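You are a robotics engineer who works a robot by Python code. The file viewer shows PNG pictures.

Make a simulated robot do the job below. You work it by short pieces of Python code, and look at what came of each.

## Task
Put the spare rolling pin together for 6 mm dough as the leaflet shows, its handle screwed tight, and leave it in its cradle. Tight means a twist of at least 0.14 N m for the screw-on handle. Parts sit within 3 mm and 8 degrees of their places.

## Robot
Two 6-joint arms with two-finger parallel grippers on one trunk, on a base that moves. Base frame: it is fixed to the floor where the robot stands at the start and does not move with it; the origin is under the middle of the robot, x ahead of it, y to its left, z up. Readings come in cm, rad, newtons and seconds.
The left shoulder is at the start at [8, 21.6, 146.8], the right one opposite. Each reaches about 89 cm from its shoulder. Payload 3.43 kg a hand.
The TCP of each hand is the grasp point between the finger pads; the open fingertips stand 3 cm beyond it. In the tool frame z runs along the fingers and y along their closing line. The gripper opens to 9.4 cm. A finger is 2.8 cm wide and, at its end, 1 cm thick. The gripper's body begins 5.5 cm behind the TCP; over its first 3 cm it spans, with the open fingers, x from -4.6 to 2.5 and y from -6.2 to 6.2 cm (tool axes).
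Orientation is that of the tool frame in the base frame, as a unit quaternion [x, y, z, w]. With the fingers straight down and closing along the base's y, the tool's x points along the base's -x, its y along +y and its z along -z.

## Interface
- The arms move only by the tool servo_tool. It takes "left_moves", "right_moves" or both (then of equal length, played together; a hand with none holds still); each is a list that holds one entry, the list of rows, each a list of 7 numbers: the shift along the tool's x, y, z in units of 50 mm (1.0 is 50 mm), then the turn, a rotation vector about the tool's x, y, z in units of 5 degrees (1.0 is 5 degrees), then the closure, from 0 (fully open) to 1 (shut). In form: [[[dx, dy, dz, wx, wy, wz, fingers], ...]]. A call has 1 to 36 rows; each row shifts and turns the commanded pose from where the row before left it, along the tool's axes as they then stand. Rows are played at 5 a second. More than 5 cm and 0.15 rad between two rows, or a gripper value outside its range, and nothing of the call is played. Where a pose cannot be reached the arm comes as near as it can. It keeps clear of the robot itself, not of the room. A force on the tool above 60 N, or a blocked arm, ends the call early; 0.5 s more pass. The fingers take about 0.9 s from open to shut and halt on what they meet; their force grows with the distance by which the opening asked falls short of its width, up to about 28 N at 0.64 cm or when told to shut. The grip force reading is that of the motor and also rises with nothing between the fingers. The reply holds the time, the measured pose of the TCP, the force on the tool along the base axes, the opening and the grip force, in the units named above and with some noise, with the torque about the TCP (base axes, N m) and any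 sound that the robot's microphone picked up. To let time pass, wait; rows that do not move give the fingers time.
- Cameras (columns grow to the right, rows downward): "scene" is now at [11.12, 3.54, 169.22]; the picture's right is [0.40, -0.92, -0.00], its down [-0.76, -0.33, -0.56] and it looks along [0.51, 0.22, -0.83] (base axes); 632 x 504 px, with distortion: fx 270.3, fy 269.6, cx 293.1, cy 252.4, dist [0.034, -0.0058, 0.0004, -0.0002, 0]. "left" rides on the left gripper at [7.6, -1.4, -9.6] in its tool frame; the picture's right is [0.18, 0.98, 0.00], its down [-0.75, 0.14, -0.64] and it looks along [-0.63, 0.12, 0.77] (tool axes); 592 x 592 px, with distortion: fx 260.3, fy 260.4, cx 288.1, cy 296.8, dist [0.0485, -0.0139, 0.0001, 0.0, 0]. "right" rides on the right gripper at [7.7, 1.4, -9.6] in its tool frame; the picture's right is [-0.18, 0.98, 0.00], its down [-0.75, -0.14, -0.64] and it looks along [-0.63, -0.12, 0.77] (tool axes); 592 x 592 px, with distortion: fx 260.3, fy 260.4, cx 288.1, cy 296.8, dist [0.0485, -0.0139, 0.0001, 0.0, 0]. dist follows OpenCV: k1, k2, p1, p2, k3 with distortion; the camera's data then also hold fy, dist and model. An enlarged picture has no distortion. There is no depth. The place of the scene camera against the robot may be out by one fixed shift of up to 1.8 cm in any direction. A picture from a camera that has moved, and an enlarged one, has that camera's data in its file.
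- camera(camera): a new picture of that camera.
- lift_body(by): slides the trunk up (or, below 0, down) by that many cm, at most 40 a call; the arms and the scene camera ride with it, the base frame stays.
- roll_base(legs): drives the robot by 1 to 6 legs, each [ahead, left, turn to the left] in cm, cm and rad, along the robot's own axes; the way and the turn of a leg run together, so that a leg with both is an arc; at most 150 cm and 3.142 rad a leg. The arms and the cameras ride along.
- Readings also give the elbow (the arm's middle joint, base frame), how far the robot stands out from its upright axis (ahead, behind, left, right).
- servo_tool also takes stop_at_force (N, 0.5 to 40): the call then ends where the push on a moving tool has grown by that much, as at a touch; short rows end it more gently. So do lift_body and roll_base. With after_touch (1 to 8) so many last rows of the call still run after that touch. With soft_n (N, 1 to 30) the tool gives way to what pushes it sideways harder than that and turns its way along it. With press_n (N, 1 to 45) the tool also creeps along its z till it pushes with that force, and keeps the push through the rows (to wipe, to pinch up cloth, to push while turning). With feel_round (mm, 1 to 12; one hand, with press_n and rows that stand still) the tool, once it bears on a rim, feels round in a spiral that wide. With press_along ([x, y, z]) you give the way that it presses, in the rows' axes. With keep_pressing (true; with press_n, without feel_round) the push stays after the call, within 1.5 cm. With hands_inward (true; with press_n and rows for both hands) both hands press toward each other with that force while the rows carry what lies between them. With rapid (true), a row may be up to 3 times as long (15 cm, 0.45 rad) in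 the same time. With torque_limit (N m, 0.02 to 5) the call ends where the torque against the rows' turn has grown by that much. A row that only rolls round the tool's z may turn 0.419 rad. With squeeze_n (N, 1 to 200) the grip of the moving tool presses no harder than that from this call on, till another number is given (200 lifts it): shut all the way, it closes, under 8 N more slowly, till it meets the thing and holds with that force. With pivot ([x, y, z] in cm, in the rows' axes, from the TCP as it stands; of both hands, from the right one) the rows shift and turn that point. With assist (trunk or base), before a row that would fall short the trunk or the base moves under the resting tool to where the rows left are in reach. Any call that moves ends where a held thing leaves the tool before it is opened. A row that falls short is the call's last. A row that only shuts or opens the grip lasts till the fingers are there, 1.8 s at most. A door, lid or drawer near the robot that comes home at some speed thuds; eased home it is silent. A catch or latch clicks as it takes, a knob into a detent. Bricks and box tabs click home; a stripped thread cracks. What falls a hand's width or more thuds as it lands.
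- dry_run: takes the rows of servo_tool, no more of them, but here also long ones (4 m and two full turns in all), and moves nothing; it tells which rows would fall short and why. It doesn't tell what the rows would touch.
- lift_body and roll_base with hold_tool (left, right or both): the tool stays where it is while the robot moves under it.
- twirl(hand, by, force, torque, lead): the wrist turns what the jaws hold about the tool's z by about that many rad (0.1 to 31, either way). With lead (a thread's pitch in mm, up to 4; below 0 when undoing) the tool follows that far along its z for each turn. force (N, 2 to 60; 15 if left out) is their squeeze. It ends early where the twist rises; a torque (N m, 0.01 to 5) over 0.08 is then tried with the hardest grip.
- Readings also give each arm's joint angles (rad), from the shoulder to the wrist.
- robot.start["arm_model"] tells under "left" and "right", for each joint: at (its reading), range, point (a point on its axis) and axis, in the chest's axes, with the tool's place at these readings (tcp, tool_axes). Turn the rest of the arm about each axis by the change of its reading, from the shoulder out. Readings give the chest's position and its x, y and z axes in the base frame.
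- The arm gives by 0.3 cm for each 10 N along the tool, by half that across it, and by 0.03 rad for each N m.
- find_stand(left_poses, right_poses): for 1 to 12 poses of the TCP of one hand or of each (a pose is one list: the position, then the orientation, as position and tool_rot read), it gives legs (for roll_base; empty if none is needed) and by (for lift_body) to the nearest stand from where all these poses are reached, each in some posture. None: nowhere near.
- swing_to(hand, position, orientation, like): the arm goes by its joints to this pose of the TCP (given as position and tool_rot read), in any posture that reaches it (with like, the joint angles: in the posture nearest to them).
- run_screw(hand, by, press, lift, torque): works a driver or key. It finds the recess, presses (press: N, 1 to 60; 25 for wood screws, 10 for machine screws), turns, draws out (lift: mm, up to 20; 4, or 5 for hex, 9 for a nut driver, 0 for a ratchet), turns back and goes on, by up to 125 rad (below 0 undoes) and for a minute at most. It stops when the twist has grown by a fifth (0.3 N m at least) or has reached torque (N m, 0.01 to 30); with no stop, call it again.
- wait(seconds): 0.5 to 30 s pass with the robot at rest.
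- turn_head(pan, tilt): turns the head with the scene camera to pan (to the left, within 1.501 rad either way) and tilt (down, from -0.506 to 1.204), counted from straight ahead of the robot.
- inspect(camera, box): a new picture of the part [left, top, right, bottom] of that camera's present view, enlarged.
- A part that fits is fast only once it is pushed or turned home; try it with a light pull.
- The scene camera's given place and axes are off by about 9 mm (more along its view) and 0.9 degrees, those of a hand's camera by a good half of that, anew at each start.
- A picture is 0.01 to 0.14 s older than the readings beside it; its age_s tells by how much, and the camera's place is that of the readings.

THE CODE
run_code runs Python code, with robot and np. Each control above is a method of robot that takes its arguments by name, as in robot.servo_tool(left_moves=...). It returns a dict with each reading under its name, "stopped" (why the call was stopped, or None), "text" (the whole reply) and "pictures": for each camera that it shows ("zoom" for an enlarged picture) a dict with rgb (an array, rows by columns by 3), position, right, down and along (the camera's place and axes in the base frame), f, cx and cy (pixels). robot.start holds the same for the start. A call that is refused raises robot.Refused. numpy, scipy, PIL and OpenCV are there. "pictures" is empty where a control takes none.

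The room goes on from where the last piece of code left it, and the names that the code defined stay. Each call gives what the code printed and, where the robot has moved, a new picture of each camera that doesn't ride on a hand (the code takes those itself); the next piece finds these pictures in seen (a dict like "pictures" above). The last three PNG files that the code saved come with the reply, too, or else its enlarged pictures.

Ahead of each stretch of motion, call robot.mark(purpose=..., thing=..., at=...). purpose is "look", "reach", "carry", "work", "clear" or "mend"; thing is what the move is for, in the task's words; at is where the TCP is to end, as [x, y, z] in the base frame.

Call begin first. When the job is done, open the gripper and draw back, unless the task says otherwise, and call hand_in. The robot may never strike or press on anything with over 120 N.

Request:
begin()

```text
The code runs in /workdir/runs/start0.
t: 0.0
left_position: [52.27, 36.59, 99.86]
left_tool_rot: [0.0, 1.0, 0.0, -0.001]
left_ft_force: [0.4, 0.4, -0.2]
left_wrist_torque: [0.0, -0.04, 0.01]
left_finger_gap: 9.38
left_grip_force: 0.1
left_joint angles: [0.328, 0.337, 0.0, 1.562, 0.0, -1.899, -0.328]
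left_elbow: [22.65, 26.67, 113.67]
right_position: [62.57, -7.89, 110.91]
right_tool_rot: [-0.001, 1.0, 0.001, 0.0]
right_ft_force: [-0.3, 0.6, 0.0]
right_wrist_torque: [0.02, 0.0, 0.01]
right_finger_gap: 9.4
right_grip_force: 0.0
right_joint angles: [-0.246, 0.695, 0.0, 1.316, 0.0, -2.011, 0.244]
right_elbow: [33.34, -15.09, 121.46]
trunk travel left (down, up): [-79.9, 4.1]
robot x, y, heading: [-0.37, -0.01, -0.006]
stands out: [67.5, 33.2, 42.8, 30.4]
chest position: [0.01, 0.13, 146.73]
chest axes: [[1.0, 0.0, -0.0003], [0.0, 1.0, -0.0001], [0.0003, 0.0001, 1.0]]
head pan, tilt: [0.412, 0.981]
at 0 s; pictures: scene
```

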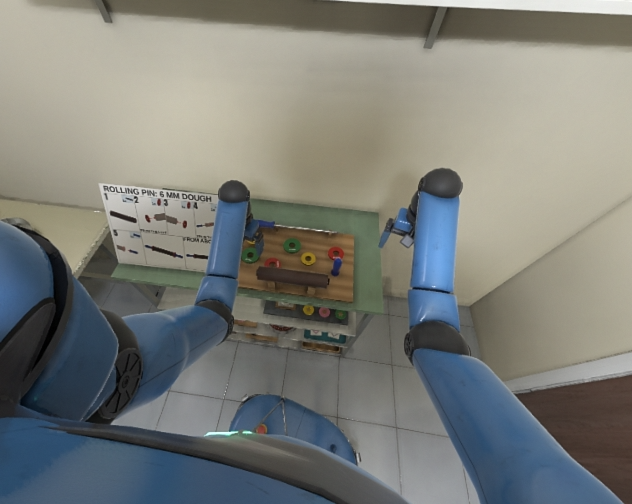

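```python
from PIL import Image
import json
def save(p,name):
    Image.fromarray(p['rgb']).save(name)
r=robot.inspect(camera='scene',box=[90,170,240,290]); save(r['pictures']['zoom'],'a.png')
print(r['text'])
r=robot.inspect(camera='scene',box=[230,200,380,320]); save(r['pictures']['zoom'],'b.png')
r=robot.camera(camera='left'); save(r['pictures']['left'],'c.png')
print(robot.start.keys()); print(robot.start['arm_model'])
print({k:v for k,v in r['pictures']['left'].items() if k!='rgb'})
```

```text
4.21 times; it has an f, cx and cy of its own
dict_keys(['stopped', 'text', 't', 'left_position', 'left_tool_rot', 'left_ft_force', 'left_wrist_torque', 'left_finger_gap', 'left_grip_force', 'left_joint angles', 'left_elbow', 'right_position', 'right_tool_rot', 'right_ft_force', 'right_wrist_torque', 'right_finger_gap', 'right_grip_force', 'right_joint angles', 'right_elbow', 'trunk travel left (down, up)', 'robot x, y, heading', 'stands out', 'chest position', 'chest axes', 'head pan, tilt', 'pictures', 'arm_model'])
{'left': {'at': [0.32742, 0.33702, 0.0, 1.56137, 0.0, -1.89839, -0.32742], 'range': [[-1.8675, 1.8675], [-1.15192, 2.16421], [0.0, 0.0], [0.03491, 2.56563], [-2.86234, 2.86234], [-2.00713, 2.00713], [-3.00197, 3.00197]], 'point': [[7.96, 21.55, 10.21], [7.96, 21.55, 0.02], [11.37, 22.71, -10.24], [22.62, 26.53, -32.95], [32.86, 30.01, -33.18], [52.22, 36.58, -26.23], [52.22, 36.59, -33.23]], 'axis': [[-0.0003, -0.0001, 1.0], [0.3216, -0.9469, 0.0], [0.0, 0.0, 0.0], [0.3216, -0.9469, 0.0], [-0.8964, -0.3044, -0.3221], [0.3216, -0.9469, 0.0], [-0.0003, -0.0001, 1.0]], 'slides': [False, False, False, False, False, False, False], 'tcp': [52.23, 36.59, -46.73], 'tool_axes': [[-1.0, 0.0, -0.0003], [0.0, 1.0, 0.0001], [0.0003, 0.0001, -1.0]]}, 'right': {'at': [-0.24609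, 0.69464, 0.0, 1.31563, -0.00087, -2.0101, 0.244], 'range': [[-1.8675, 1.8675], [-1.15192, 2.16421], [0.0, 0.0], [0.03491, 2.56563], [-2.86234, 2.86234], [-2.00713, 2.00713], [-3.00197, 3.00197]], 'point': [[7.96, -21.57, 10.21], [7.96, -21.57, 0.02], [14.71, -19.88, -8.33], [33.22, -15.23, -25.45], [43.67, -12.6, -24.47], [62.62, -7.84, -15.28], [62.63, -7.85, -22.28]], 'axis': [[0.0003, 0.0001, -1.0], [0.2436, -0.9699, 0.0], [0.0, 0.0, 0.0], [0.2436, -0.9699, 0.0], [0.8776, 0.2205, 0.4257], [0.2433, -0.9699, 0.0007], [0.0006, -0.0006, -1.0]], 'slides': [False, False, False, False, False, False, False], 'tcp': [62.64, -7.85, -35.78], 'tool_axes': [[-1.0, -0.0017, -0.0006], [-0.0017, 1.0, -0.0006], [0.0006, -0.0006, -1.0]]}}
{'position': array([ 44.65,  35.26, 109.62]), 'right': array([-1.847e-01,  9.828e-01, -2.000e-04]), 'down': array([0.7531, 0.1417, 0.6424]), 'along': array([ 0.6315,  0.1185, -0.7663]), 'f': 260.3, 'cx': 288.1, 'cy': 296.8, 'fy': 260.4, 'dist': array([ 0.0485, -0.0139,  0.0001,  0.    ,  0.    ]), 'model': 'radial', 'age_s': 0.021}
at 0 s; pictures: a.png, b.png, c.png
```

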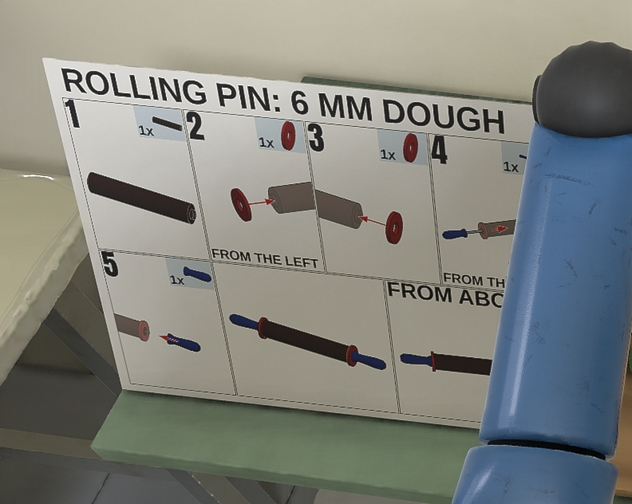

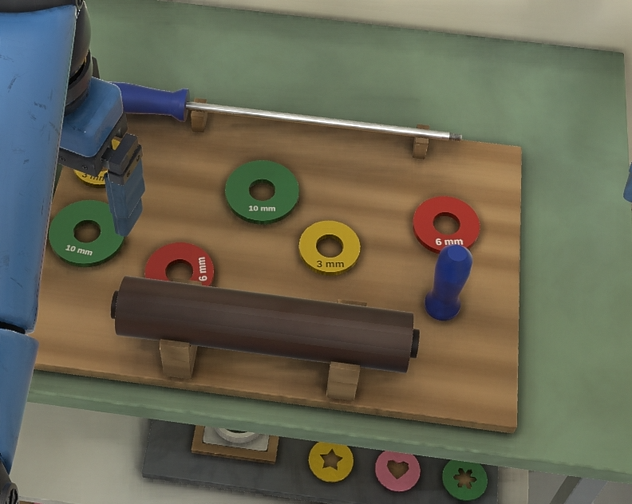

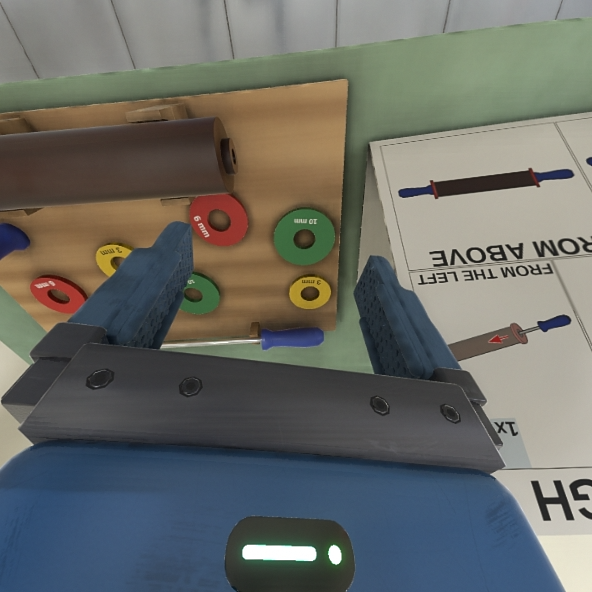

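```python
P={}
def snap(cam,name,box=None):
    if box is None:
        p=robot.camera(camera=cam)['pictures'][cam]
    else:
        p=robot.inspect(camera=cam,box=box)['pictures']['zoom']
    P[name]=p; save(p,name+'.png'); 
    print(name,p['rgb'].shape,{k:(np.round(v,4).tolist() if not isinstance(v,str) else v) for k,v in p.items() if k!='rgb'})
    return p
snap('right','r0')
snap('scene','s_leaf1',[100,185,170,240])
snap('scene','s_leaf2',[105,220,205,280])
```

```text
r0 (592, 592, 3) {'position': [55.01, -6.46, 120.53], 'right': [0.1827, 0.9831, -0.0016], 'down': [0.7544, -0.1391, 0.6416], 'along': [0.6305, -0.1185, -0.7671], 'f': 260.3, 'cx': 288.1, 'cy': 296.8, 'fy': 260.4, 'dist': [0.0485, -0.0139, 0.0001, 0.0, 0.0], 'model': 'radial', 'age_s': 0.033}
s_leaf1 (504, 632, 3) {'position': [11.12, 3.54, 169.22], 'right': [0.4004, -0.9163, -0.0001], 'down': [-0.7612, -0.3326, -0.5567], 'along': [0.5101, 0.223, -0.8307], 'f': 2491.3, 'cx': 1754.2, 'cy': 617.7, 'age_s': 0.043}
s_leaf2 (504, 632, 3) {'position': [11.12, 3.54, 169.22], 'right': [0.4004, -0.9163, -0.0001], 'down': [-0.7612, -0.3326, -0.5567], 'along': [0.5101, 0.223, -0.8307], 'f': 1751.3, 'cx': 1200.3, 'cy': 267.7, 'age_s': 0.043}
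at 0 s; pictures: r0.png, s_leaf1.png, s_leaf2.png
```

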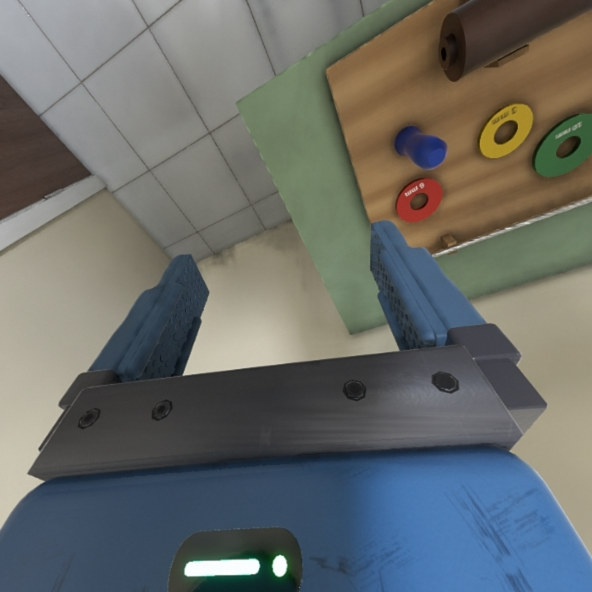

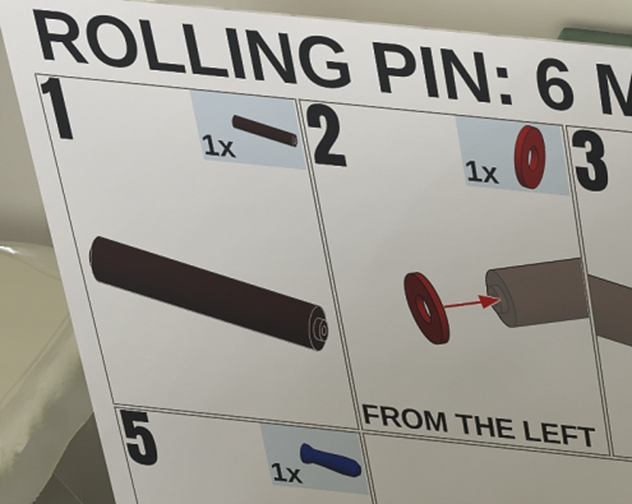

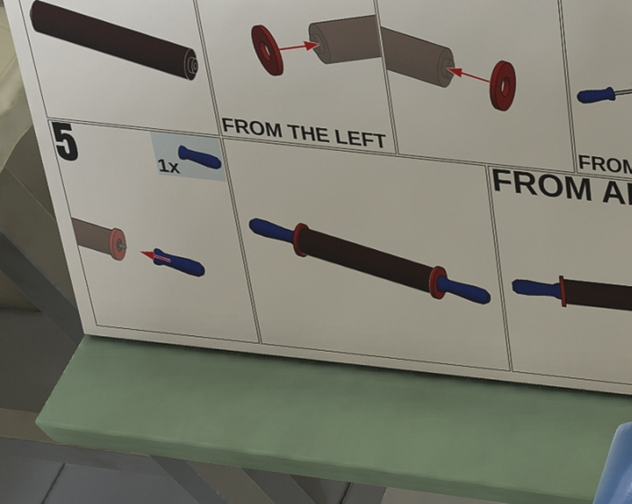

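```python
snap('left','l0')
snap('left','l_a',[130,85,280,235])
snap('left','l_b',[160,170,350,360])
snap('right','r_a',[370,0,592,260])
```

```text
l0 (592, 592, 3) {'position': [44.65, 35.26, 109.62], 'right': [-0.1847, 0.9828, -0.0002], 'down': [0.7531, 0.1417, 0.6424], 'along': [0.6315, 0.1185, -0.7663], 'f': 260.3, 'cx': 288.1, 'cy': 296.8, 'fy': 260.4, 'dist': [0.0485, -0.0139, 0.0001, 0.0, 0.0], 'model': 'radial', 'age_s': 0.021}
l_a (592, 592, 3) {'position': [44.65, 35.26, 109.62], 'right': [-0.1847, 0.9828, -0.0002], 'down': [0.7531, 0.1417, 0.6424], 'along': [0.6315, 0.1185, -0.7663], 'f': 1044.7, 'cx': 623.6, 'cy': 832.3, 'age_s': 0.021}
l_b (592, 592, 3) {'position': [44.65, 35.26, 109.62], 'right': [-0.1847, 0.9828, -0.0002], 'down': [0.7531, 0.1417, 0.6424], 'along': [0.6315, 0.1185, -0.7663], 'f': 818.2, 'cx': 398.0, 'cy': 394.0, 'age_s': 0.021}
r_a (592, 592, 3) {'position': [55.01, -6.46, 120.53], 'right': [0.1827, 0.9831, -0.0016], 'down': [0.7544, -0.1391, 0.6416], 'along': [0.6305, -0.1185, -0.7671], 'f': 612.9, 'cx': -106.1, 'cy': 675.4, 'age_s': 0.033}
at 0 s; pictures: l_a.png, l_b.png, r_a.png
```

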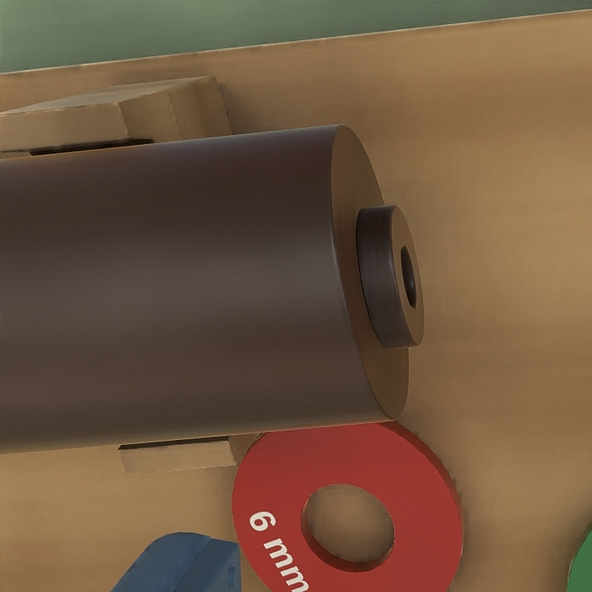

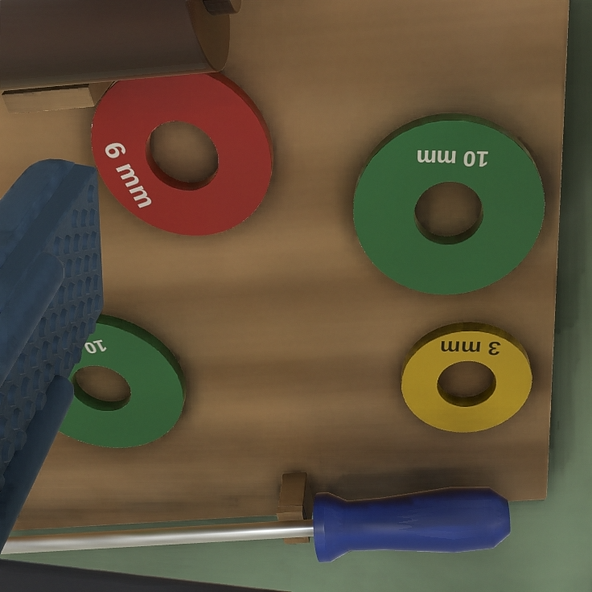

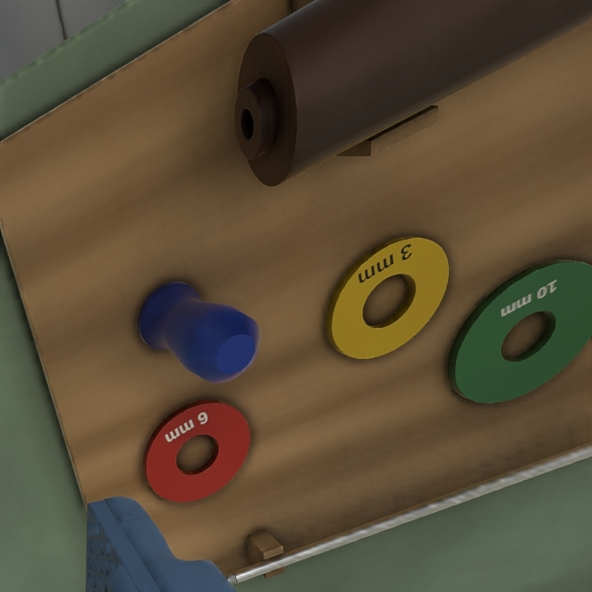

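```python
snap('scene','s0')
snap('scene','s_a',[240,245,300,297])
snap('scene','s_b',[295,240,360,298])
snap('scene','s_c',[248,205,348,255])
```

```text
s0 (504, 632, 3) {'position': [11.12, 3.54, 169.22], 'right': [0.4004, -0.9163, -0.0001], 'down': [-0.7612, -0.3326, -0.5567], 'along': [0.5101, 0.223, -0.8307], 'f': 270.3, 'cx': 293.1, 'cy': 252.4, 'fy': 269.6, 'dist': [0.034, -0.0058, 0.0004, -0.0002, 0.0], 'model': 'radial', 'age_s': 0.043}
s_a (504, 632, 3) {'position': [11.12, 3.54, 169.22], 'right': [0.4004, -0.9163, -0.0001], 'down': [-0.7612, -0.3326, -0.5567], 'along': [0.5101, 0.223, -0.8307], 'f': 2618.7, 'cx': 539.5, 'cy': 71.6, 'age_s': 0.043}
s_b (504, 632, 3) {'position': [11.12, 3.54, 169.22], 'right': [0.4004, -0.9163, -0.0001], 'down': [-0.7612, -0.3326, -0.5567], 'along': [0.5101, 0.223, -0.8307], 'f': 2348.5, 'cx': 17.5, 'cy': 107.5, 'age_s': 0.043}
s_c (504, 632, 3) {'position': [11.12, 3.54, 169.22], 'right': [0.4004, -0.9163, -0.0001], 'down': [-0.7612, -0.3326, -0.5567], 'along': [0.5101, 0.223, -0.8307], 'f': 1710.5, 'cx': 285.1, 'cy': 394.2, 'age_s': 0.043}
at 0 s; pictures: s_a.png, s_b.png, s_c.png
```

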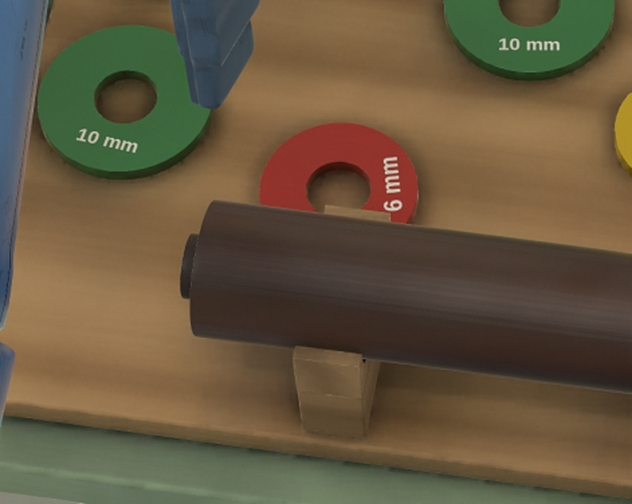

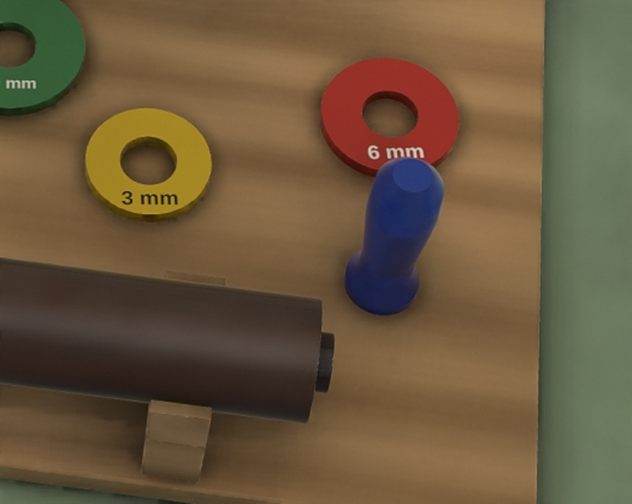

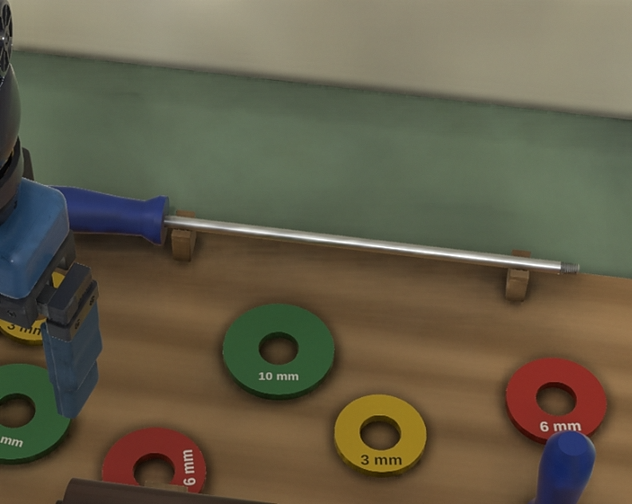

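```python
import cv2
from scipy.spatial.transform import Rotation as Rot
from scipy.optimize import least_squares
np.set_printoptions(precision=3,suppress=True,linewidth=150)
def camR(p): 
    R=np.array([p['right'],p['down'],p['along']],float).T
    U,_,Vt=np.linalg.svd(R); return U@Vt
def norm_xy(p,u,v):
    fy=p.get('fy',p['f'])
    if 'dist' in p:
        K=np.array([[p['f'],0,p['cx']],[0,fy,p['cy']],[0,0,1]])
        return cv2.undistortPoints(np.array([[[u,v]]],float),K,np.array(p['dist']))[0,0]
    return np.array([(u-p['cx'])/p['f'],(v-p['cy'])/fy])
def ray(p,u,v):
    if isinstance(p,str): p=P[p]
    x,y=norm_xy(p,u,v); d=camR(p)@np.array([x,y,1]); return np.array(p['position'],float),d/np.linalg.norm(d)
def tri(*obs):
    A=np.zeros((3,3));b=np.zeros(3);rs=[ray(*o) for o in obs]
    for o,d in rs:
        M=np.eye(3)-np.outer(d,d);A+=M;b+=M@o
    X=np.linalg.solve(A,b)
    return X,[round(float(np.linalg.norm(np.cross(X-o,d))),2) for o,d in rs]
def onz(p,u,v,z):
    o,d=ray(p,u,v); return o+d*(z-o[2])/d[2]
def proj(p,X):
    if isinstance(p,str): p=P[p]
    X=np.atleast_2d(X); c=(X-np.array(p['position']))@camR(p)
    x=c[:,0]/c[:,2];y=c[:,1]/c[:,2]
    if 'dist' in p:
        k1,k2,p1,p2,k3=p['dist'];r2=x*x+y*y;f=1+k1*r2+k2*r2**2+k3*r2**3
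        x,y=x*f+2*p1*x*y+p2*(r2+2*x*x),y*f+p1*(r2+2*y*y)+2*p2*x*y
    return np.c_[p['f']*x+p['cx'],p.get('fy',p['f'])*y+p['cy']]
print('redR',tri(('s_b',390,113.5),('r_a',198,453)))
print('yel',tri(('s_b',149,160),('r_a',389,299)))
print('greenM',tri(('s_c',278,348),('r_a',528,335),('l_b',102,388)), tri(('r_a',528,335),('l_b',102,388)))
print('greenL',tri(('s_a',126,97),('l_b',449,212)))
print('redL',tri(('s_a',339,187),('l_b',182,155)))
print('stubL',tri(('s_a',186,266),('l_a',408,277)))
print('stubR',tri(('s_b',331,363),('r_a',247,123)))
print('handle top',tri(('s_b',412,178),('r_a',236,354)))
print('handle bottom',tri(('s_b',382,282),('r_a',170,315)))
print('axle tip',tri(('s_c',579,268),('r_a',226,582)))
print('axle root',tri(('s_c',165,220),('l_b',315,530)))
print('board corner nearR',tri(('s0',352.5,302.5),('r0',326,68)))
print('table corner nearR',tri(('s0',383.5,312),('r0',237,103)))
print('table corner farR',tri(('s0',378,212.5),('r0',351,333)))
```

```text
redR (array([74.763, 12.065, 76.484]), [0.06, 0.06])
yel (array([66.479, 21.149, 78.503]), [0.1, 0.1])
greenM (array([68.355, 27.565, 82.309]), [1.39, 0.77, 0.86]) (array([68.811, 26.814, 82.4  ]), [0.24, 0.24])
greenL (array([54.215, 38.674, 88.781]), [0.72, 0.72])
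redL (array([55.435, 30.791, 85.697]), [0.68, 0.68])
stubL (array([48.646, 32.743, 89.428]), [0.96, 0.96])
stubR (array([56.735,  9.393, 84.129]), [0.38, 0.38])
handle top (array([65.588,  9.328, 85.936]), [0.03, 0.03])
handle bottom (array([65.459,  9.258, 76.926]), [0.29, 0.29])
axle tip (array([83.466, 13.83 , 79.832]), [0.36, 0.36])
axle root (array([68.894, 36.662, 89.131]), [0.13, 0.13])
board corner nearR (array([55.639, -1.111, 77.628]), [0.83, 0.83])
table corner nearR (array([ 56.582, -12.362,  78.39 ]), [1.12, 1.12])
table corner farR (array([109.478,   1.076,  71.949]), [1.01, 1.01])
at 0 s; pictures: none, as the robot has not moved
```

```python
snap('left','l_c',[0,190,160,350])
print('redR',tri(('l0',59,294),('r_a',198,453)))
print('redR',tri(('l0',59,294),('r0',419,200)))
print('green',tri(('l0',194,293),('r0',568,146)))
print('green',tri(('s_c',278,348),('r_a',528,335)))
for z in (76,78,80,82):
    print(z,onz('s_c',278,348,z),onz('r_a',528,335,z),onz('l_b',102,388,z))
    print(z,onz('s_a',126,97,z),onz('l_b',449,212,z))
```

```text
l_c (592, 592, 3) {'position': [44.65, 35.26, 109.62], 'right': [-0.1847, 0.9828, -0.0002], 'down': [0.7531, 0.1417, 0.6424], 'along': [0.6315, 0.1185, -0.7663], 'f': 978.5, 'cx': 1054.6, 'cy': 394.4, 'age_s': 0.021}
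redR (array([72.203,  9.637, 82.269]), [0.08, 0.08])
redR (array([72.152,  9.618, 82.24 ]), [0.14, 0.14])
green (array([68.749, 26.865, 82.197]), [0.15, 0.15])
green (array([69.826, 29.709, 78.785]), [0.05, 0.05])
76 [71.578 30.487 76.   ] [70.865 32.168 76.   ] [74.86  24.877 76.   ]
76 [60.121 44.176 76.   ] [61.378 40.742 76.   ]
78 [70.28  29.909 78.   ] [70.153 30.433 78.   ] [73.063 25.495 78.   ]
78 [59.07  43.304 78.   ] [60.383 40.415 78.   ]
80 [68.983 29.331 80.   ] [69.441 28.698 80.   ] [71.265 26.113 80.   ]
80 [58.018 42.432 80.   ] [59.388 40.089 80.   ]
82 [67.686 28.752 82.   ] [68.728 26.963 82.   ] [69.468 26.73  82.   ]
82 [56.967 41.56  82.   ] [58.393 39.763 82.   ]
at 0 s; pictures: l_c.png
```

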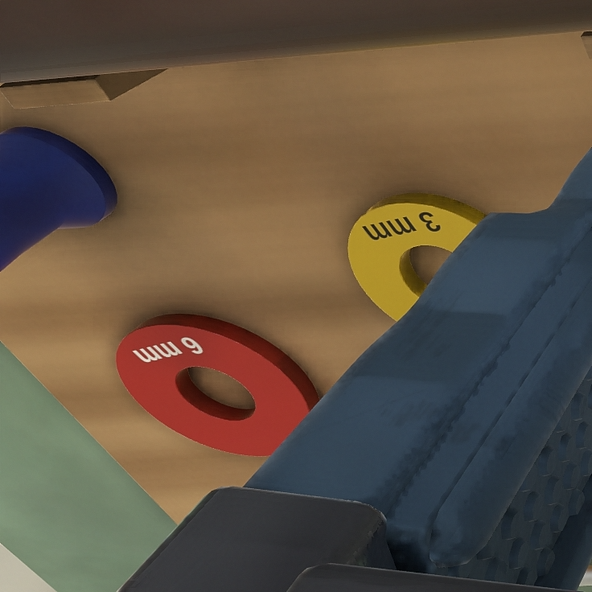

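```python
z=82.25
for n,a in dict(greenL=('l_b',449,212),redL=('l_b',182,155),yelL=('l_b',467,382),greenM=('l_b',102,388),greenM2=('r_a',528,335),yel=('r_a',389,299),redR=('r_a',198,453),redR2=('l_c',216,394)).items(): print(n,onz(*a,z))
print('redL dia',onz('l_b',92,155,z),onz('l_b',273,160,z),onz('l_b',147,152,z),onz('l_b',219,158,z))
print('board', onz('l0',348,79,81.6),onz('l0',337,329,81.6),onz('r0',326,68,81.6),onz('r0',370,221,81.6),onz('l0',0,113,81.6))
print('table', onz('l0',0,82,80),onz('l0',591,19,80),onz('r0',237,103,80),onz('r0',351,333,80),onz('r0',591,265,80))
print('leaflet', onz('l0',370,142,80),onz('l0',591,112,80))
for z in (85,86,87,88,89):
    print(z,'stubL',onz('l_a',408,277,z),'stubR',onz('r_a',247,123,z),onz('s_a',186,266,z),onz('s_b',331,363,z))
print('handle',onz('r_a',170,315,81.6),[onz('r_a',236,354,z) for z in (88,89,90,91)])
for z in (83,84,85,86): print(z,'axle',onz('l_b',315,530,z),onz('l_b',510,520,z),onz('l_b',0,546,z),onz('r_a',226,582,z),onz('r_a',591,452,z))
```

```text
greenL [58.269 39.722 82.25 ]
redL [57.855 30.028 82.25 ]
yelL [65.989 42.292 82.25 ]
greenM [69.244 26.808 82.25 ]
greenM2 [68.639 26.746 82.25 ]
yel [65.378 18.607 82.25 ]
redR [72.126  9.6   82.25 ]
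redR2 [72.843  9.41  82.25 ]
redL dia [58.438 26.926 82.25 ] [57.45  33.181 82.25 ] [57.969 28.823 82.25 ] [57.726 31.309 82.25 ]
board [44.148 40.112 81.6  ] [72.777 48.316 81.6  ] [55.359 -2.329 81.6  ] [74.202  2.876 81.6  ] [52.051 11.435 81.6  ]
table [50.027 11.154 80.   ] [37.382 57.57  80.   ] [ 56.539 -13.226  80.   ] [101.534  -0.549  80.   ] [90.835 41.485 80.   ]
leaflet [48.146 44.068 80.   ] [42.491 62.794 80.   ]
85 stubL [50.634 31.712 85.   ] stubR [56.485  8.671 85.   ] [49.707 34.639 85.   ] [56.546  9.634 85.   ]
86 stubL [50.391 31.856 86.   ] stubR [56.443  8.246 86.   ] [49.249 34.27  86.   ] [56.007  9.562 86.   ]
87 stubL [50.148 32.    87.   ] stubR [56.402  7.82  87.   ] [48.791 33.901 87.   ] [55.468  9.489 87.   ]
88 stubL [49.905 32.144 88.   ] stubR [56.36   7.394 88.   ] [48.333 33.531 88.   ] [54.928  9.417 88.   ]
89 stubL [49.662 32.289 89.   ] stubR [56.319  6.968 89.   ] [47.875 33.162 89.   ] [54.389  9.345 89.   ]
handle [64.164  7.351 81.6  ] [array([64.934,  8.363, 88.   ]), array([64.629,  7.907, 89.   ]), array([64.324,  7.452, 90.   ]), array([64.019,  6.996, 91.   ])]
83 axle [75.946 36.97  83.   ] [73.453 46.223 83.   ] [80.091 21.546 83.   ] [81.651 12.417 83.   ] [76.094 32.854 83.   ]
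84 axle [74.771 36.905 84.   ] [72.371 45.811 84.   ] [78.76  22.061 84.   ] [80.942 11.914 84.   ] [75.533 31.807 84.   ]
85 axle [73.595 36.841 85.   ] [71.289 45.399 85.   ] [77.428 22.576 85.   ] [80.232 11.411 85.   ] [74.971 30.759 85.   ]
86 axle [72.419 36.777 86.   ] [70.207 44.987 86.   ] [76.097 23.092 86.   ] [79.522 10.908 86.   ] [74.409 29.712 86.   ]
at 0 s; pictures: none, as the robot has not moved
```

```python
th=np.radians(15.4)
U=np.array([np.cos(th),np.sin(th),0]);W=np.array([-np.sin(th),np.cos(th),0]);Z=np.array([0,0,1.])
B=np.array([U,W,Z]).T
def tb(X): return np.asarray(X)@B
def fb(x): return np.asarray(x)@B.T
def onplane(p,u,v,n,c):
    o,d=ray(p,u,v); return o+d*(c-o@n)/(d@n)
bl=onz('s_leaf2',85,335,80.3); print('leaflet BL',tb(bl),tb(onz('s_leaf2',631,405,80.3)))
print('TL',tb(onplane('s0',99,183,W,tb(bl)[1])))
br=onz('l0',370,142,80.3);print('BR',tb(br),tb(onz('l0',591,112,80.3)))
print('edge',tb(onplane('l0',400,272,W,tb(br)[1])))
for z in (15,25,35): print('base',onz('s0',265,394,z),onz('s0',310,408,z),onz('s0',345,438,z))
snap('scene','s_g',[370,190,440,256])
snap('left','l_d',[340,110,592,362])
snap('scene','s_h',[215,195,290,270])
```

```text
leaflet BL [56.382 74.066 80.3  ] [56.425 40.325 80.3  ]
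TL [ 71.645  74.066 106.398]
BR [58.062 29.624 80.3  ] [57.588 48.981 80.3  ]
edge [64.386 29.624 93.206]
base [21.163 23.406 15.   ] [24.607  0.377 15.   ] [ 20.072 -18.882  15.   ]
base [20.511 22.118 25.   ] [23.732  0.582 25.   ] [ 19.492 -17.428  25.   ]
base [19.86 20.83 35.  ] [22.858  0.787 35.   ] [ 18.911 -15.974  35.   ]
s_g (504, 632, 3) {'position': [11.12, 3.54, 169.22], 'right': [0.4004, -0.9163, -0.0001], 'down': [-0.7612, -0.3326, -0.5567], 'along': [0.5101, 0.223, -0.8307], 'f': 2069.8, 'cx': -534.5, 'cy': 476.9, 'age_s': 0.043}
l_d (592, 592, 3) {'position': [44.65, 35.26, 109.62], 'right': [-0.1847, 0.9828, -0.0002], 'down': [0.7531, 0.1417, 0.6424], 'along': [0.6315, 0.1185, -0.7663], 'f': 622.2, 'cx': -114.2, 'cy': 436.9, 'age_s': 0.021}
s_h (504, 632, 3) {'position': [11.12, 3.54, 169.22], 'right': [0.4004, -0.9163, -0.0001], 'down': [-0.7612, -0.3326, -0.5567], 'along': [0.5101, 0.223, -0.8307], 'f': 1815.3, 'cx': 587.6, 'cy': 385.8, 'age_s': 0.043}
at 0 s; pictures: s_g.png, l_d.png, s_h.png
```

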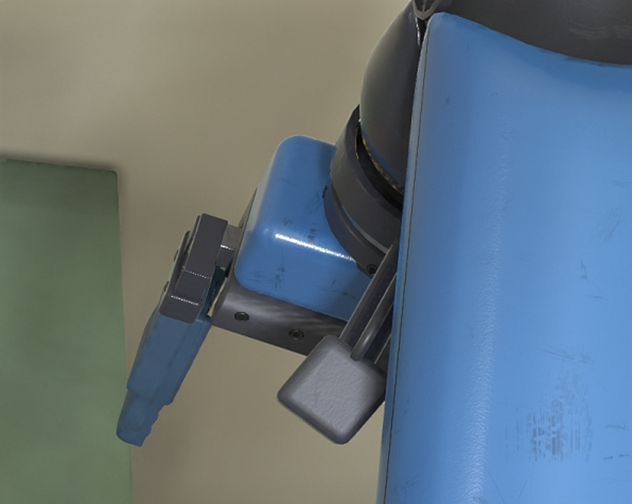

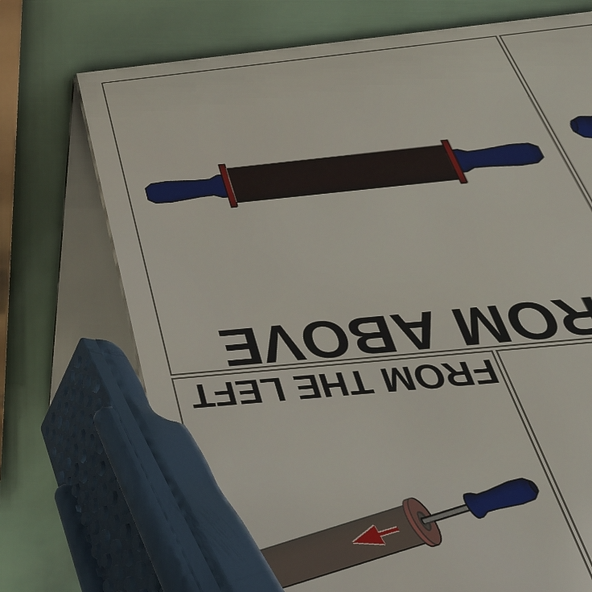

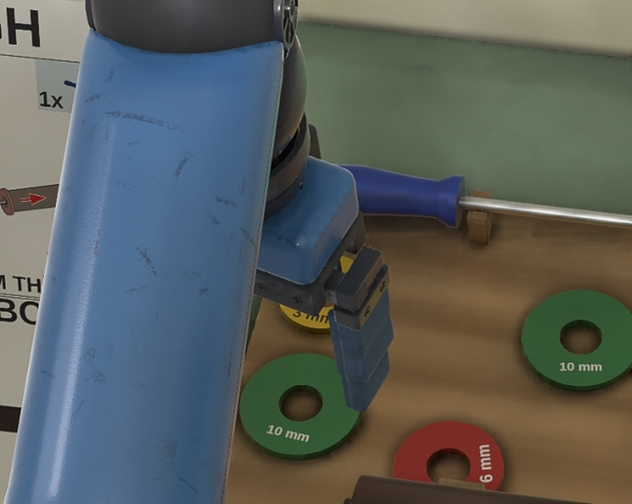

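```python
snap('left','l_f1',[340,245,470,385])
snap('left','l_f2',[70,212,210,352])
snap('scene','s_g2',[375,202,423,250])
```

```text
l_f1 (592, 592, 3) {'position': [44.65, 35.26, 109.62], 'right': [-0.1847, 0.9828, -0.0002], 'down': [0.7531, 0.1417, 0.6424], 'along': [0.6315, 0.1185, -0.7663], 'f': 1107.7, 'cx': -193.2, 'cy': 219.3, 'age_s': 0.021}
l_f2 (592, 592, 3) {'position': [44.65, 35.26, 109.62], 'right': [-0.1847, 0.9828, -0.0002], 'down': [0.7531, 0.1417, 0.6424], 'along': [0.6315, 0.1185, -0.7663], 'f': 1109.5, 'cx': 913.8, 'cy': 358.1, 'age_s': 0.021}
s_g2 (504, 632, 3) {'position': [11.12, 3.54, 169.22], 'right': [0.4004, -0.9163, -0.0001], 'down': [-0.7612, -0.3326, -0.5567], 'along': [0.5101, 0.223, -0.8307], 'f': 2845.9, 'cx': -792.6, 'cy': 529.6, 'age_s': 0.043}
at 0 s; pictures: l_f1.png, l_f2.png, s_g2.png
```

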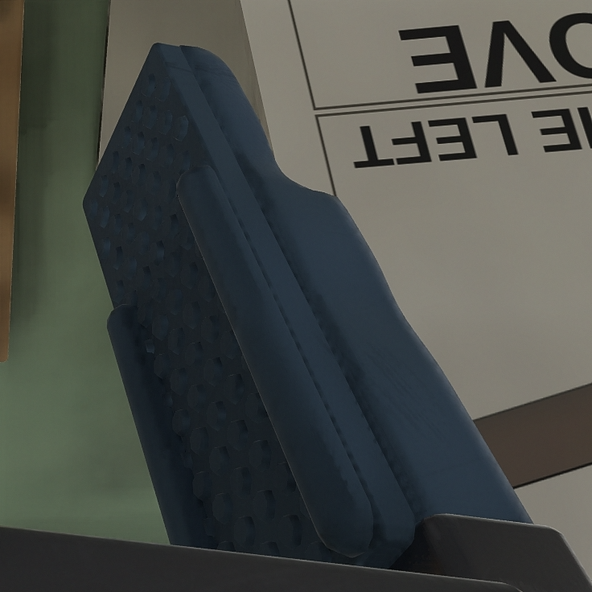

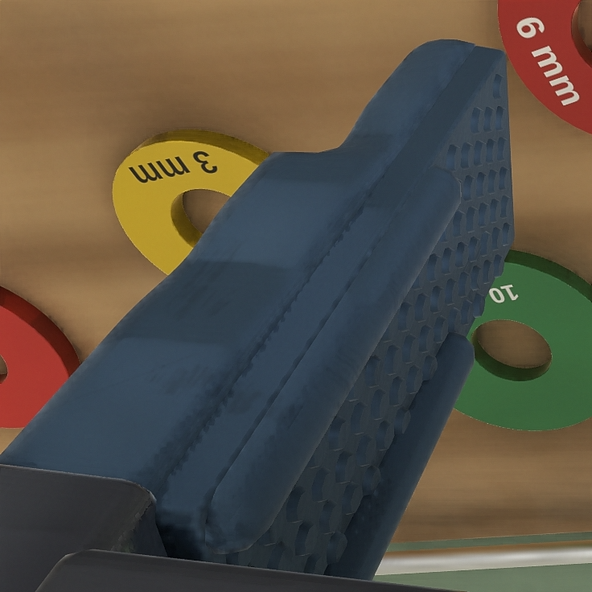

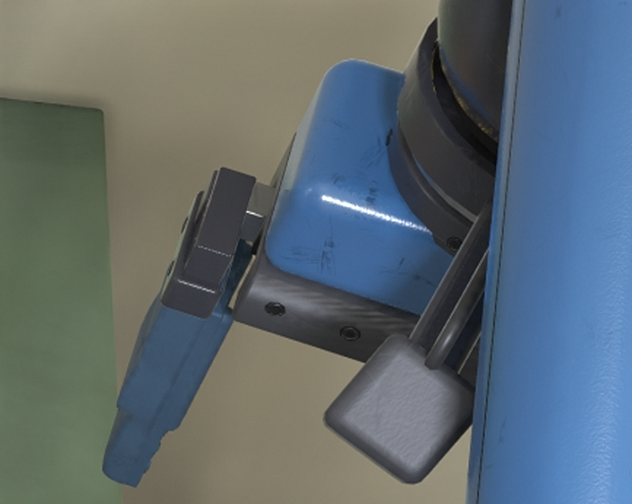

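```python
S=robot.start
def pose(r,h): return np.array(r[h+'_position'],float),Rot.from_quat(r[h+'_tool_rot']).as_matrix()
print(S['left_tool_rot'],S['left_position'],S['left_joint angles'],S['left_ft_force'],S['chest axes'], P['l0']['position'].tolist(),P['l0']['right'].tolist())
p0,R0=pose(S,'left')
def ont(pic,u,v,p0,R0,ax,c):
    o,d=ray(pic,u,v);o=(o-p0)@R0;d=d@R0;return o+d*(c-o[ax])/d[ax]
for uv in [(155,43),(83,203),(113,305),(185,175),(112,312),(345,552),(165,60),(385,565)]: print(uv,ont('l_f1',*uv,p0,R0,1,4.69))
for uv in [(506,52),(514,243),(455,180),(470,340),(235,550)]: print(uv,ont('l_f2',*uv,p0,R0,1,-4.69))
for uv in [(88,344),(462,385),(505,469),(20,432),(100,379),(190,386),(380,405),(451,413)]: print(uv,ont('l0',*uv,p0,R0,0,2.5))
AM=S['arm_model']
def fk_chest(h,q):
    m=AM[h];R=np.eye(3);t=np.zeros(3);pts=[]
    for i in range(7):
        a=np.array(m['axis'][i]);p=np.array(m['point'][i]);pts.append(R@p+t)
        if np.linalg.norm(a)<.5: continue
        Ri=Rot.from_rotvec(a/np.linalg.norm(a)*(q[i]-m['at'][i])).as_matrix()
        t=t+R@(p-Ri@p);R=R@Ri
    return R@np.array(m['tcp'])+t,R@np.array(m['tool_axes']).T,np.array(pts)
idx=[0,1,3,4,5,6]
def ik(h,p,R,cp,cR,q0):
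    pl=(p-cp)@cR;Rl=cR.T@R;rg=np.array(AM[h]['range'])[idx]
    def f(x):
        q=np.zeros(7);q[idx]=x;a,b,_=fk_chest(h,q);return np.r_[a-pl,20*Rot.from_matrix(b@Rl.T).as_rotvec()]
    s=least_squares(f,np.clip(np.array(q0)[idx],rg[:,0]+1e-4,rg[:,1]-1e-4),bounds=(rg[:,0],rg[:,1]))
    q=np.zeros(7);q[idx]=s.x;return q,np.linalg.norm(s.fun)
print(fk_chest('left',S['left_joint angles'])[0]+S['chest position'])
```

```text
[0.0, 1.0, 0.0, -0.001] [52.27, 36.59, 99.86] [0.328, 0.337, 0.0, 1.562, 0.0, -1.899, -0.328] [0.4, 0.4, -0.2] [[1.0, 0.0, -0.0003], [0.0, 1.0, -0.0001], [0.0003, 0.0001, 1.0]] [44.65, 35.26, 109.62] [-0.1847, 0.9828, -0.0002]
(155, 43) [0.871 4.69  3.157]
(83, 203) [-1.951  4.69   3.157]
(113, 305) [-1.966  4.69   0.991]
(185, 175) [0.392 4.69  0.875]
(112, 312) [-2.04  4.69  0.93]
(345, 552) [ 0.389  4.69  -4.353]
(165, 60) [0.908 4.69  2.671]
(385, 565) [ 0.769  4.69  -4.717]
(506, 52) [ 1.756 -4.69   1.492]
(514, 243) [-0.703 -4.69   1.417]
(455, 180) [ 1.272 -4.69  -0.354]
(470, 340) [-0.788 -4.69  -0.338]
(235, 550) [ 1.217 -4.69  -4.955]
(88, 344) [ 2.5   -4.706 -6.048]
(462, 385) [ 2.5    4.123 -6.018]
(505, 469) [ 2.5    3.997 -7.856]
(20, 432) [ 2.5   -4.716 -7.836]
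(100, 379) [ 2.5   -4.075 -6.821]
(190, 386) [ 2.5   -2.403 -6.807]
(380, 405) [ 2.5    1.713 -6.808]
(451, 413) [ 2.5    3.407 -6.808]
[ 52.227  36.744 100.019]
at 0 s; pictures: none, as the robot has not moved
```

```python
def snap(cam,name,box=None,sv=True):
    if box is None: p=robot.camera(camera=cam)['pictures'][cam]
    else: p=robot.inspect(camera=cam,box=[int(round(b)) for b in box])['pictures']['zoom']
    p=dict(p);p['cam']=cam;p['st']=LAST;P[name]=p
    if sv: save(p,name+'.png')
    return p
LAST=S
def bright(n,g=0.55): return (255*(P[n]['rgb']/255.)**g).astype(np.uint8)
def mont(names,out,g=0.6):
    ims=[bright(n,g) if isinstance(n,str) else n for n in names];H=max(i.shape[0] for i in ims)
    Image.fromarray(np.hstack([np.pad(i,((0,H-i.shape[0]),(0,0),(0,0))) for i in ims])).save(out)
snap('right','r_f1',[340,212,480,352],0);snap('right','r_f2',[85,245,225,385],0)
mont(['r_f2','r_f1'],'a.png')
mont(['l_f2','l_f1'],'b.png')
bl={'left':[(100,379),(190,386),(380,405),(451,413)],'right':[(90,418),(162,410),(355,390),(445,382)]}
ims=[]
for h in bl:
    row=[]
    for i,(u,v) in enumerate(bl[h]):
        p=snap(h,f'{h}_b{i}',[u-45,v-45,u+45,v+45],0); row.append(bright(f'{h}_b{i}')[196:396,196:396])
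    ims.append(np.hstack(row))
Image.fromarray(np.vstack(ims)).save('c.png')
```

```text
at 0 s; pictures: a.png, b.png, c.png
```

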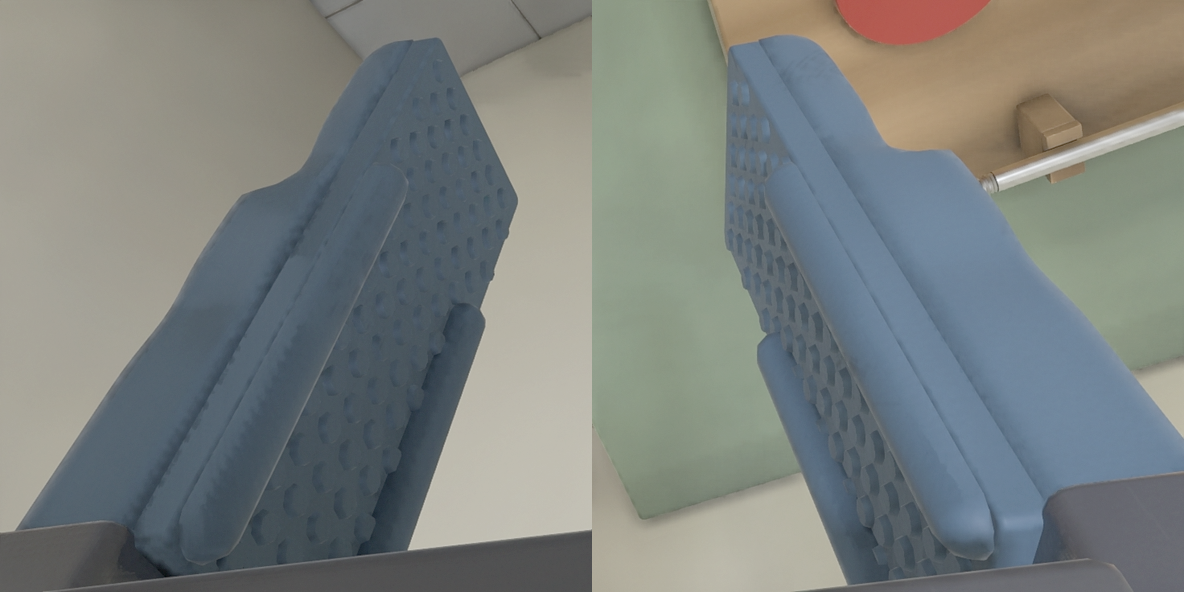

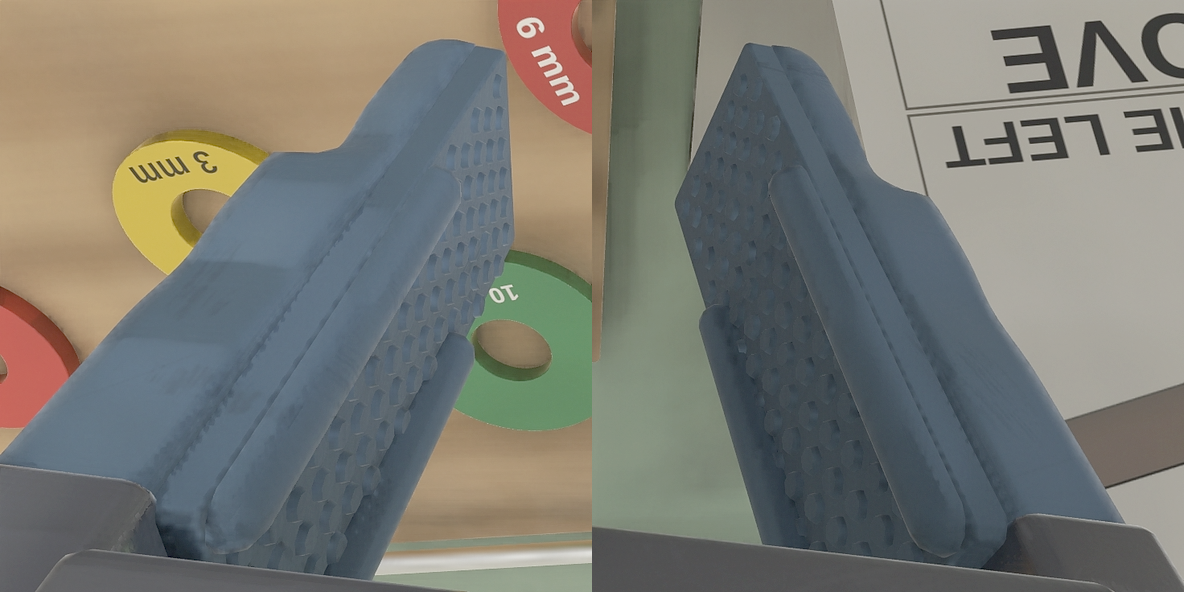

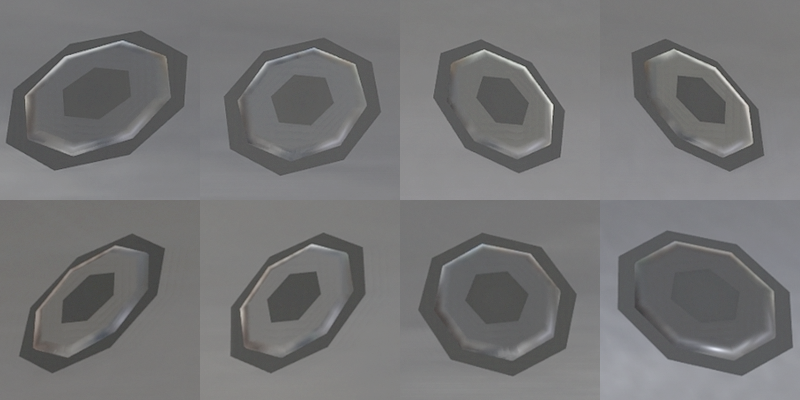

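```python
for h,n in (('left','l0'),('right','r0')):
    p0,R0=pose(S,h); print(h,(P[n]['position']-p0)@R0); print(np.round(R0.T@camR(P[n]),4).tolist())
feat={'left':[('left_b0',292,289,'b',-2),('left_b1',298,295,'b',-1),('left_b2',299,297,'b',1),('left_b3',297,296,'b',2),
 ('l_f2',506,51,'p',(1,-1)),('l_f2',515,243,'p',(-1,-1)),('l_f1',156,42,'p',(1,1)),('l_f1',82,203,'p',(-1,1))],
 'right':[('right_b0',287,293,'b',-2),('right_b1',291,293,'b',-1),('right_b2',293,295,'b',1),('right_b3',302,291,'b',2),
 ('r_f2',439,37,'p',(1,-1)),('r_f2',519,201,'p',(-1,-1)),('r_f1',136,46,'p',(1,1)),('r_f1',132,241,'p',(-1,1))]}
for n,p in P.items():
    if 'cam' not in p: p['cam']={'l':'left','r':'right','s':'scene'}[n[0]];p['st']=S
CAL={'left':np.zeros(6),'right':np.zeros(6),'scene':np.zeros(6)}
def cor(p,cal=None):
    if isinstance(p,str): p=P[p]
    c=(cal or CAL)[p['cam']];R=camR(p);q=dict(p);q['position']=np.array(p['position'])+R@c[:3]
    R2=R@Rot.from_rotvec(c[3:]).as_matrix();q['right'],q['down'],q['along']=R2.T;return q
def hand_res(cal,g):
    a,tz,dg,xb,y1,y2,zb=g;res=[]
    for h in feat:
        p0,R0=pose(S,h)
        for n,u,v,k,i in feat[h]:
            X=[xb,np.sign(i)*(y1 if abs(i)==1 else y2),zb] if k=='b' else [a*i[0],(4.7+dg)*i[1],tz]
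            res+=list((proj(cor(n,cal),p0+R0@X)[0]-[u,v])/1.5)
    return np.r_[res,(a-1.35)/.1,(tz-3)/.05,dg/.25,(xb-2.45)/.15]
def f(x):
    cal={'left':x[:6],'right':x[6:12]}
    return np.r_[hand_res(cal,x[12:]),x[:12]/np.tile([.3,.3,.3,.005,.005,.005],2)]
s=least_squares(f,np.r_[np.zeros(12),1.35,3,0,2.5,2,3.7,-6.8]);print(s.x,s.fun)
print(np.sqrt(np.diag(np.linalg.inv(s.jac.T@s.jac))))
```

```text
left [ 7.64  -1.33  -9.745]
[[0.1847, -0.7518, -0.633], [0.9828, 0.1417, 0.1185], [0.0006, -0.644, 0.765]]
right [ 7.557  1.464 -9.617]
[[-0.1847, -0.7541, -0.6303], [0.9828, -0.1393, -0.1213], [0.0036, -0.6418, 0.7668]]
[ 0.298 -0.246 -0.017  0.005  0.002 -0.     0.244 -0.259  0.027 -0.003  0.006  0.002  1.395  2.991  0.105  2.415  2.199  4.006 -6.426] [ 0.138  0.08  -0.197  0.548 -0.274 -0.4    0.246 -0.194  0.186 -0.303  0.292 -1.001 -0.276 -0.189  0.215  1.193 -0.218  0.111  0.089 -0.319  0.144
 -0.776 -0.103  0.836 -0.136  0.104  0.375  0.968 -0.047  0.329  0.223 -1.039  0.451 -0.185  0.421 -0.234  0.993 -0.821 -0.058  0.981  0.456 -0.071
  0.814 -0.863  0.089 -0.556  1.118  0.351]
[0.02  0.062 0.196 0.003 0.001 0.001 0.028 0.061 0.194 0.003 0.002 0.001 0.02  0.05  0.065 0.06  0.036 0.066 0.13 ]
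at 0 s; pictures: none, as the robot has not moved
```

```python
def mount(h):
    s=1 if h=='left' else -1;az=np.radians(10.63)*s;t=np.radians(40)
    r=np.array([np.sin(az),np.cos(az),0]);a=np.array([-np.sin(t)*np.cos(az),np.sin(t)*np.sin(az),np.cos(t)])
    return np.array([7.65,-1.435*s,-9.6]),np.array([r,np.cross(a,r),a]).T
def toolpose(p):
    if isinstance(p,str): p=P[p]
    t,Rm=mount(p['cam']);R=camR(p)@Rm.T;return np.array(p['position'])-R@t,R
def hand_res(cal,g):
    a,tz,dg,xb,y1,y2,zb=g;res=[]
    for h in feat:
        for n,u,v,k,i in feat[h]:
            p0,R0=toolpose(n)
            X=[xb,np.sign(i)*(y1 if abs(i)==1 else y2),zb] if k=='b' else [a*i[0],(4.7+dg)*i[1],tz]
            res+=list((proj(cor(n,cal),p0+R0@X)[0]-[u,v])/1.)
    return np.r_[res,(a-1.4)/.02,(tz-3)/.03,dg/.25,(xb-2.45)/.1]
s=least_squares(f,np.r_[np.zeros(12),1.35,3,0,2.5,2,3.7,-6.8]);print(s.x)
CAL['left']=s.x[:6];CAL['right']=s.x[6:12];HG=s.x[12:]
from scipy.ndimage import map_coordinates,gaussian_filter
def circ(c,n,r,ang):
    n=np.array(n,float);n/=np.linalg.norm(n);a=U-n*(U@n);a/=np.linalg.norm(a);b=np.cross(n,a)
    return c+r*(np.outer(np.cos(ang),a)+np.outer(np.sin(ang),b))
def edges(name,pts,nrm,L=6,thr=2.0):
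    im=P[name].get('sm')
    if im is None: im=P[name]['sm']=gaussian_filter(P[name]['rgb'].astype(float),(1,1,0))
    ts=np.arange(-L,L+.01,.25);out=[];H,Wd=im.shape[:2]
    for p,n in zip(pts,nrm):
        q=p+np.outer(ts,n)
        if q.min()<1 or q[:,0].max()>Wd-2 or q[:,1].max()>H-2: continue
        v=np.array([map_coordinates(im[...,c],[q[:,1],q[:,0]],order=1) for c in range(3)])
        g=np.linalg.norm(gaussian_filter(v,(0,2),order=(0,1),mode='nearest'),axis=0)*4;i=g.argmax()
        if 1<i<len(ts)-2 and g[i]>thr: out.append(q[i])
    return np.array(out).reshape(-1,2)
def curve_edges(name,pts,L=6,thr=2.):
    t=np.gradient(pts,axis=0);n=np.c_[t[:,1],-t[:,0]];n/=np.linalg.norm(n,axis=1)[:,None];return edges(name,pts,n,L,thr)
A360=np.linspace(0,2*np.pi,361)
def cdist(pts,curve):
    d=pts[:,None]-curve[None,:-1];i=(d**2).sum(2).argmin(1);t=curve[(i+1)]-curve[(i-1)%(len(curve)-1)];t/=np.linalg.norm(t,axis=1)[:,None]+1e-9
    e=pts-curve[i];return e[:,0]*t[:,1]-e[:,1]*t[:,0]
def draw(name,curves=(),pts=(),g=.7):
    im=np.ascontiguousarray(bright(name,g))
    for c in curves: cv2.polylines(im,[np.round(np.clip(c,-3000,3000)*16).astype(np.int32)],False,(0,255,255),1,cv2.LINE_AA,4)
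    for q in pts:
        for p in q: cv2.circle(im,tuple(int(round(a)) for a in p),1,(255,255,0),-1)
    return im
z=82.25
for n,a in dict(greenL=('l_b',449,212),redL=('l_b',182,155),greenM=('l_b',102,388),greenM2=('r_a',528,335),redR=('r_a',198,453),redR2=('l_c',216,394)).items(): print(n,tb(onz(cor(a[0]),*a[1:],z)))
print(tri((cor('l_b'),102,388),(cor('r_a'),528,335)),tri((cor('l_c'),216,394),(cor('r_a'),198,453)))
snap('right','r_bar',[405,0,505,100],0);snap('right','r_ring',[370,150,470,250],0);snap('right','r_h',[372,100,472,200],0);snap('right','r_g',[475,85,591,201],0)
snap('left','l_ring',[168,168,268,268],0)
mont(['r_bar','r_ring'],'a.png');mont(['r_h','r_g'],'b.png');mont(['l_ring','l_a'],'c.png')
```

```text
[ 0.403 -0.143 -0.118  0.003  0.002 -0.001  0.283 -0.197  0.059 -0.002  0.003 -0.     1.397  2.998  0.11   2.431  2.198  4.005 -6.43 ]
greenL [66.476 23.294 82.25 ]
redL [63.524 14.065 82.25 ]
greenM [73.619  7.983 82.25 ]
greenM2 [73.305  7.892 82.25 ]
redR [72.146 -9.538 82.25 ]
redR2 [72.495 -9.683 82.25 ]
(array([68.716, 27.214, 82.218]), [0.13, 0.13]) (array([72.199, 10.008, 82.328]), [0.14, 0.14])
at 0 s; pictures: a.png, b.png, c.png
```

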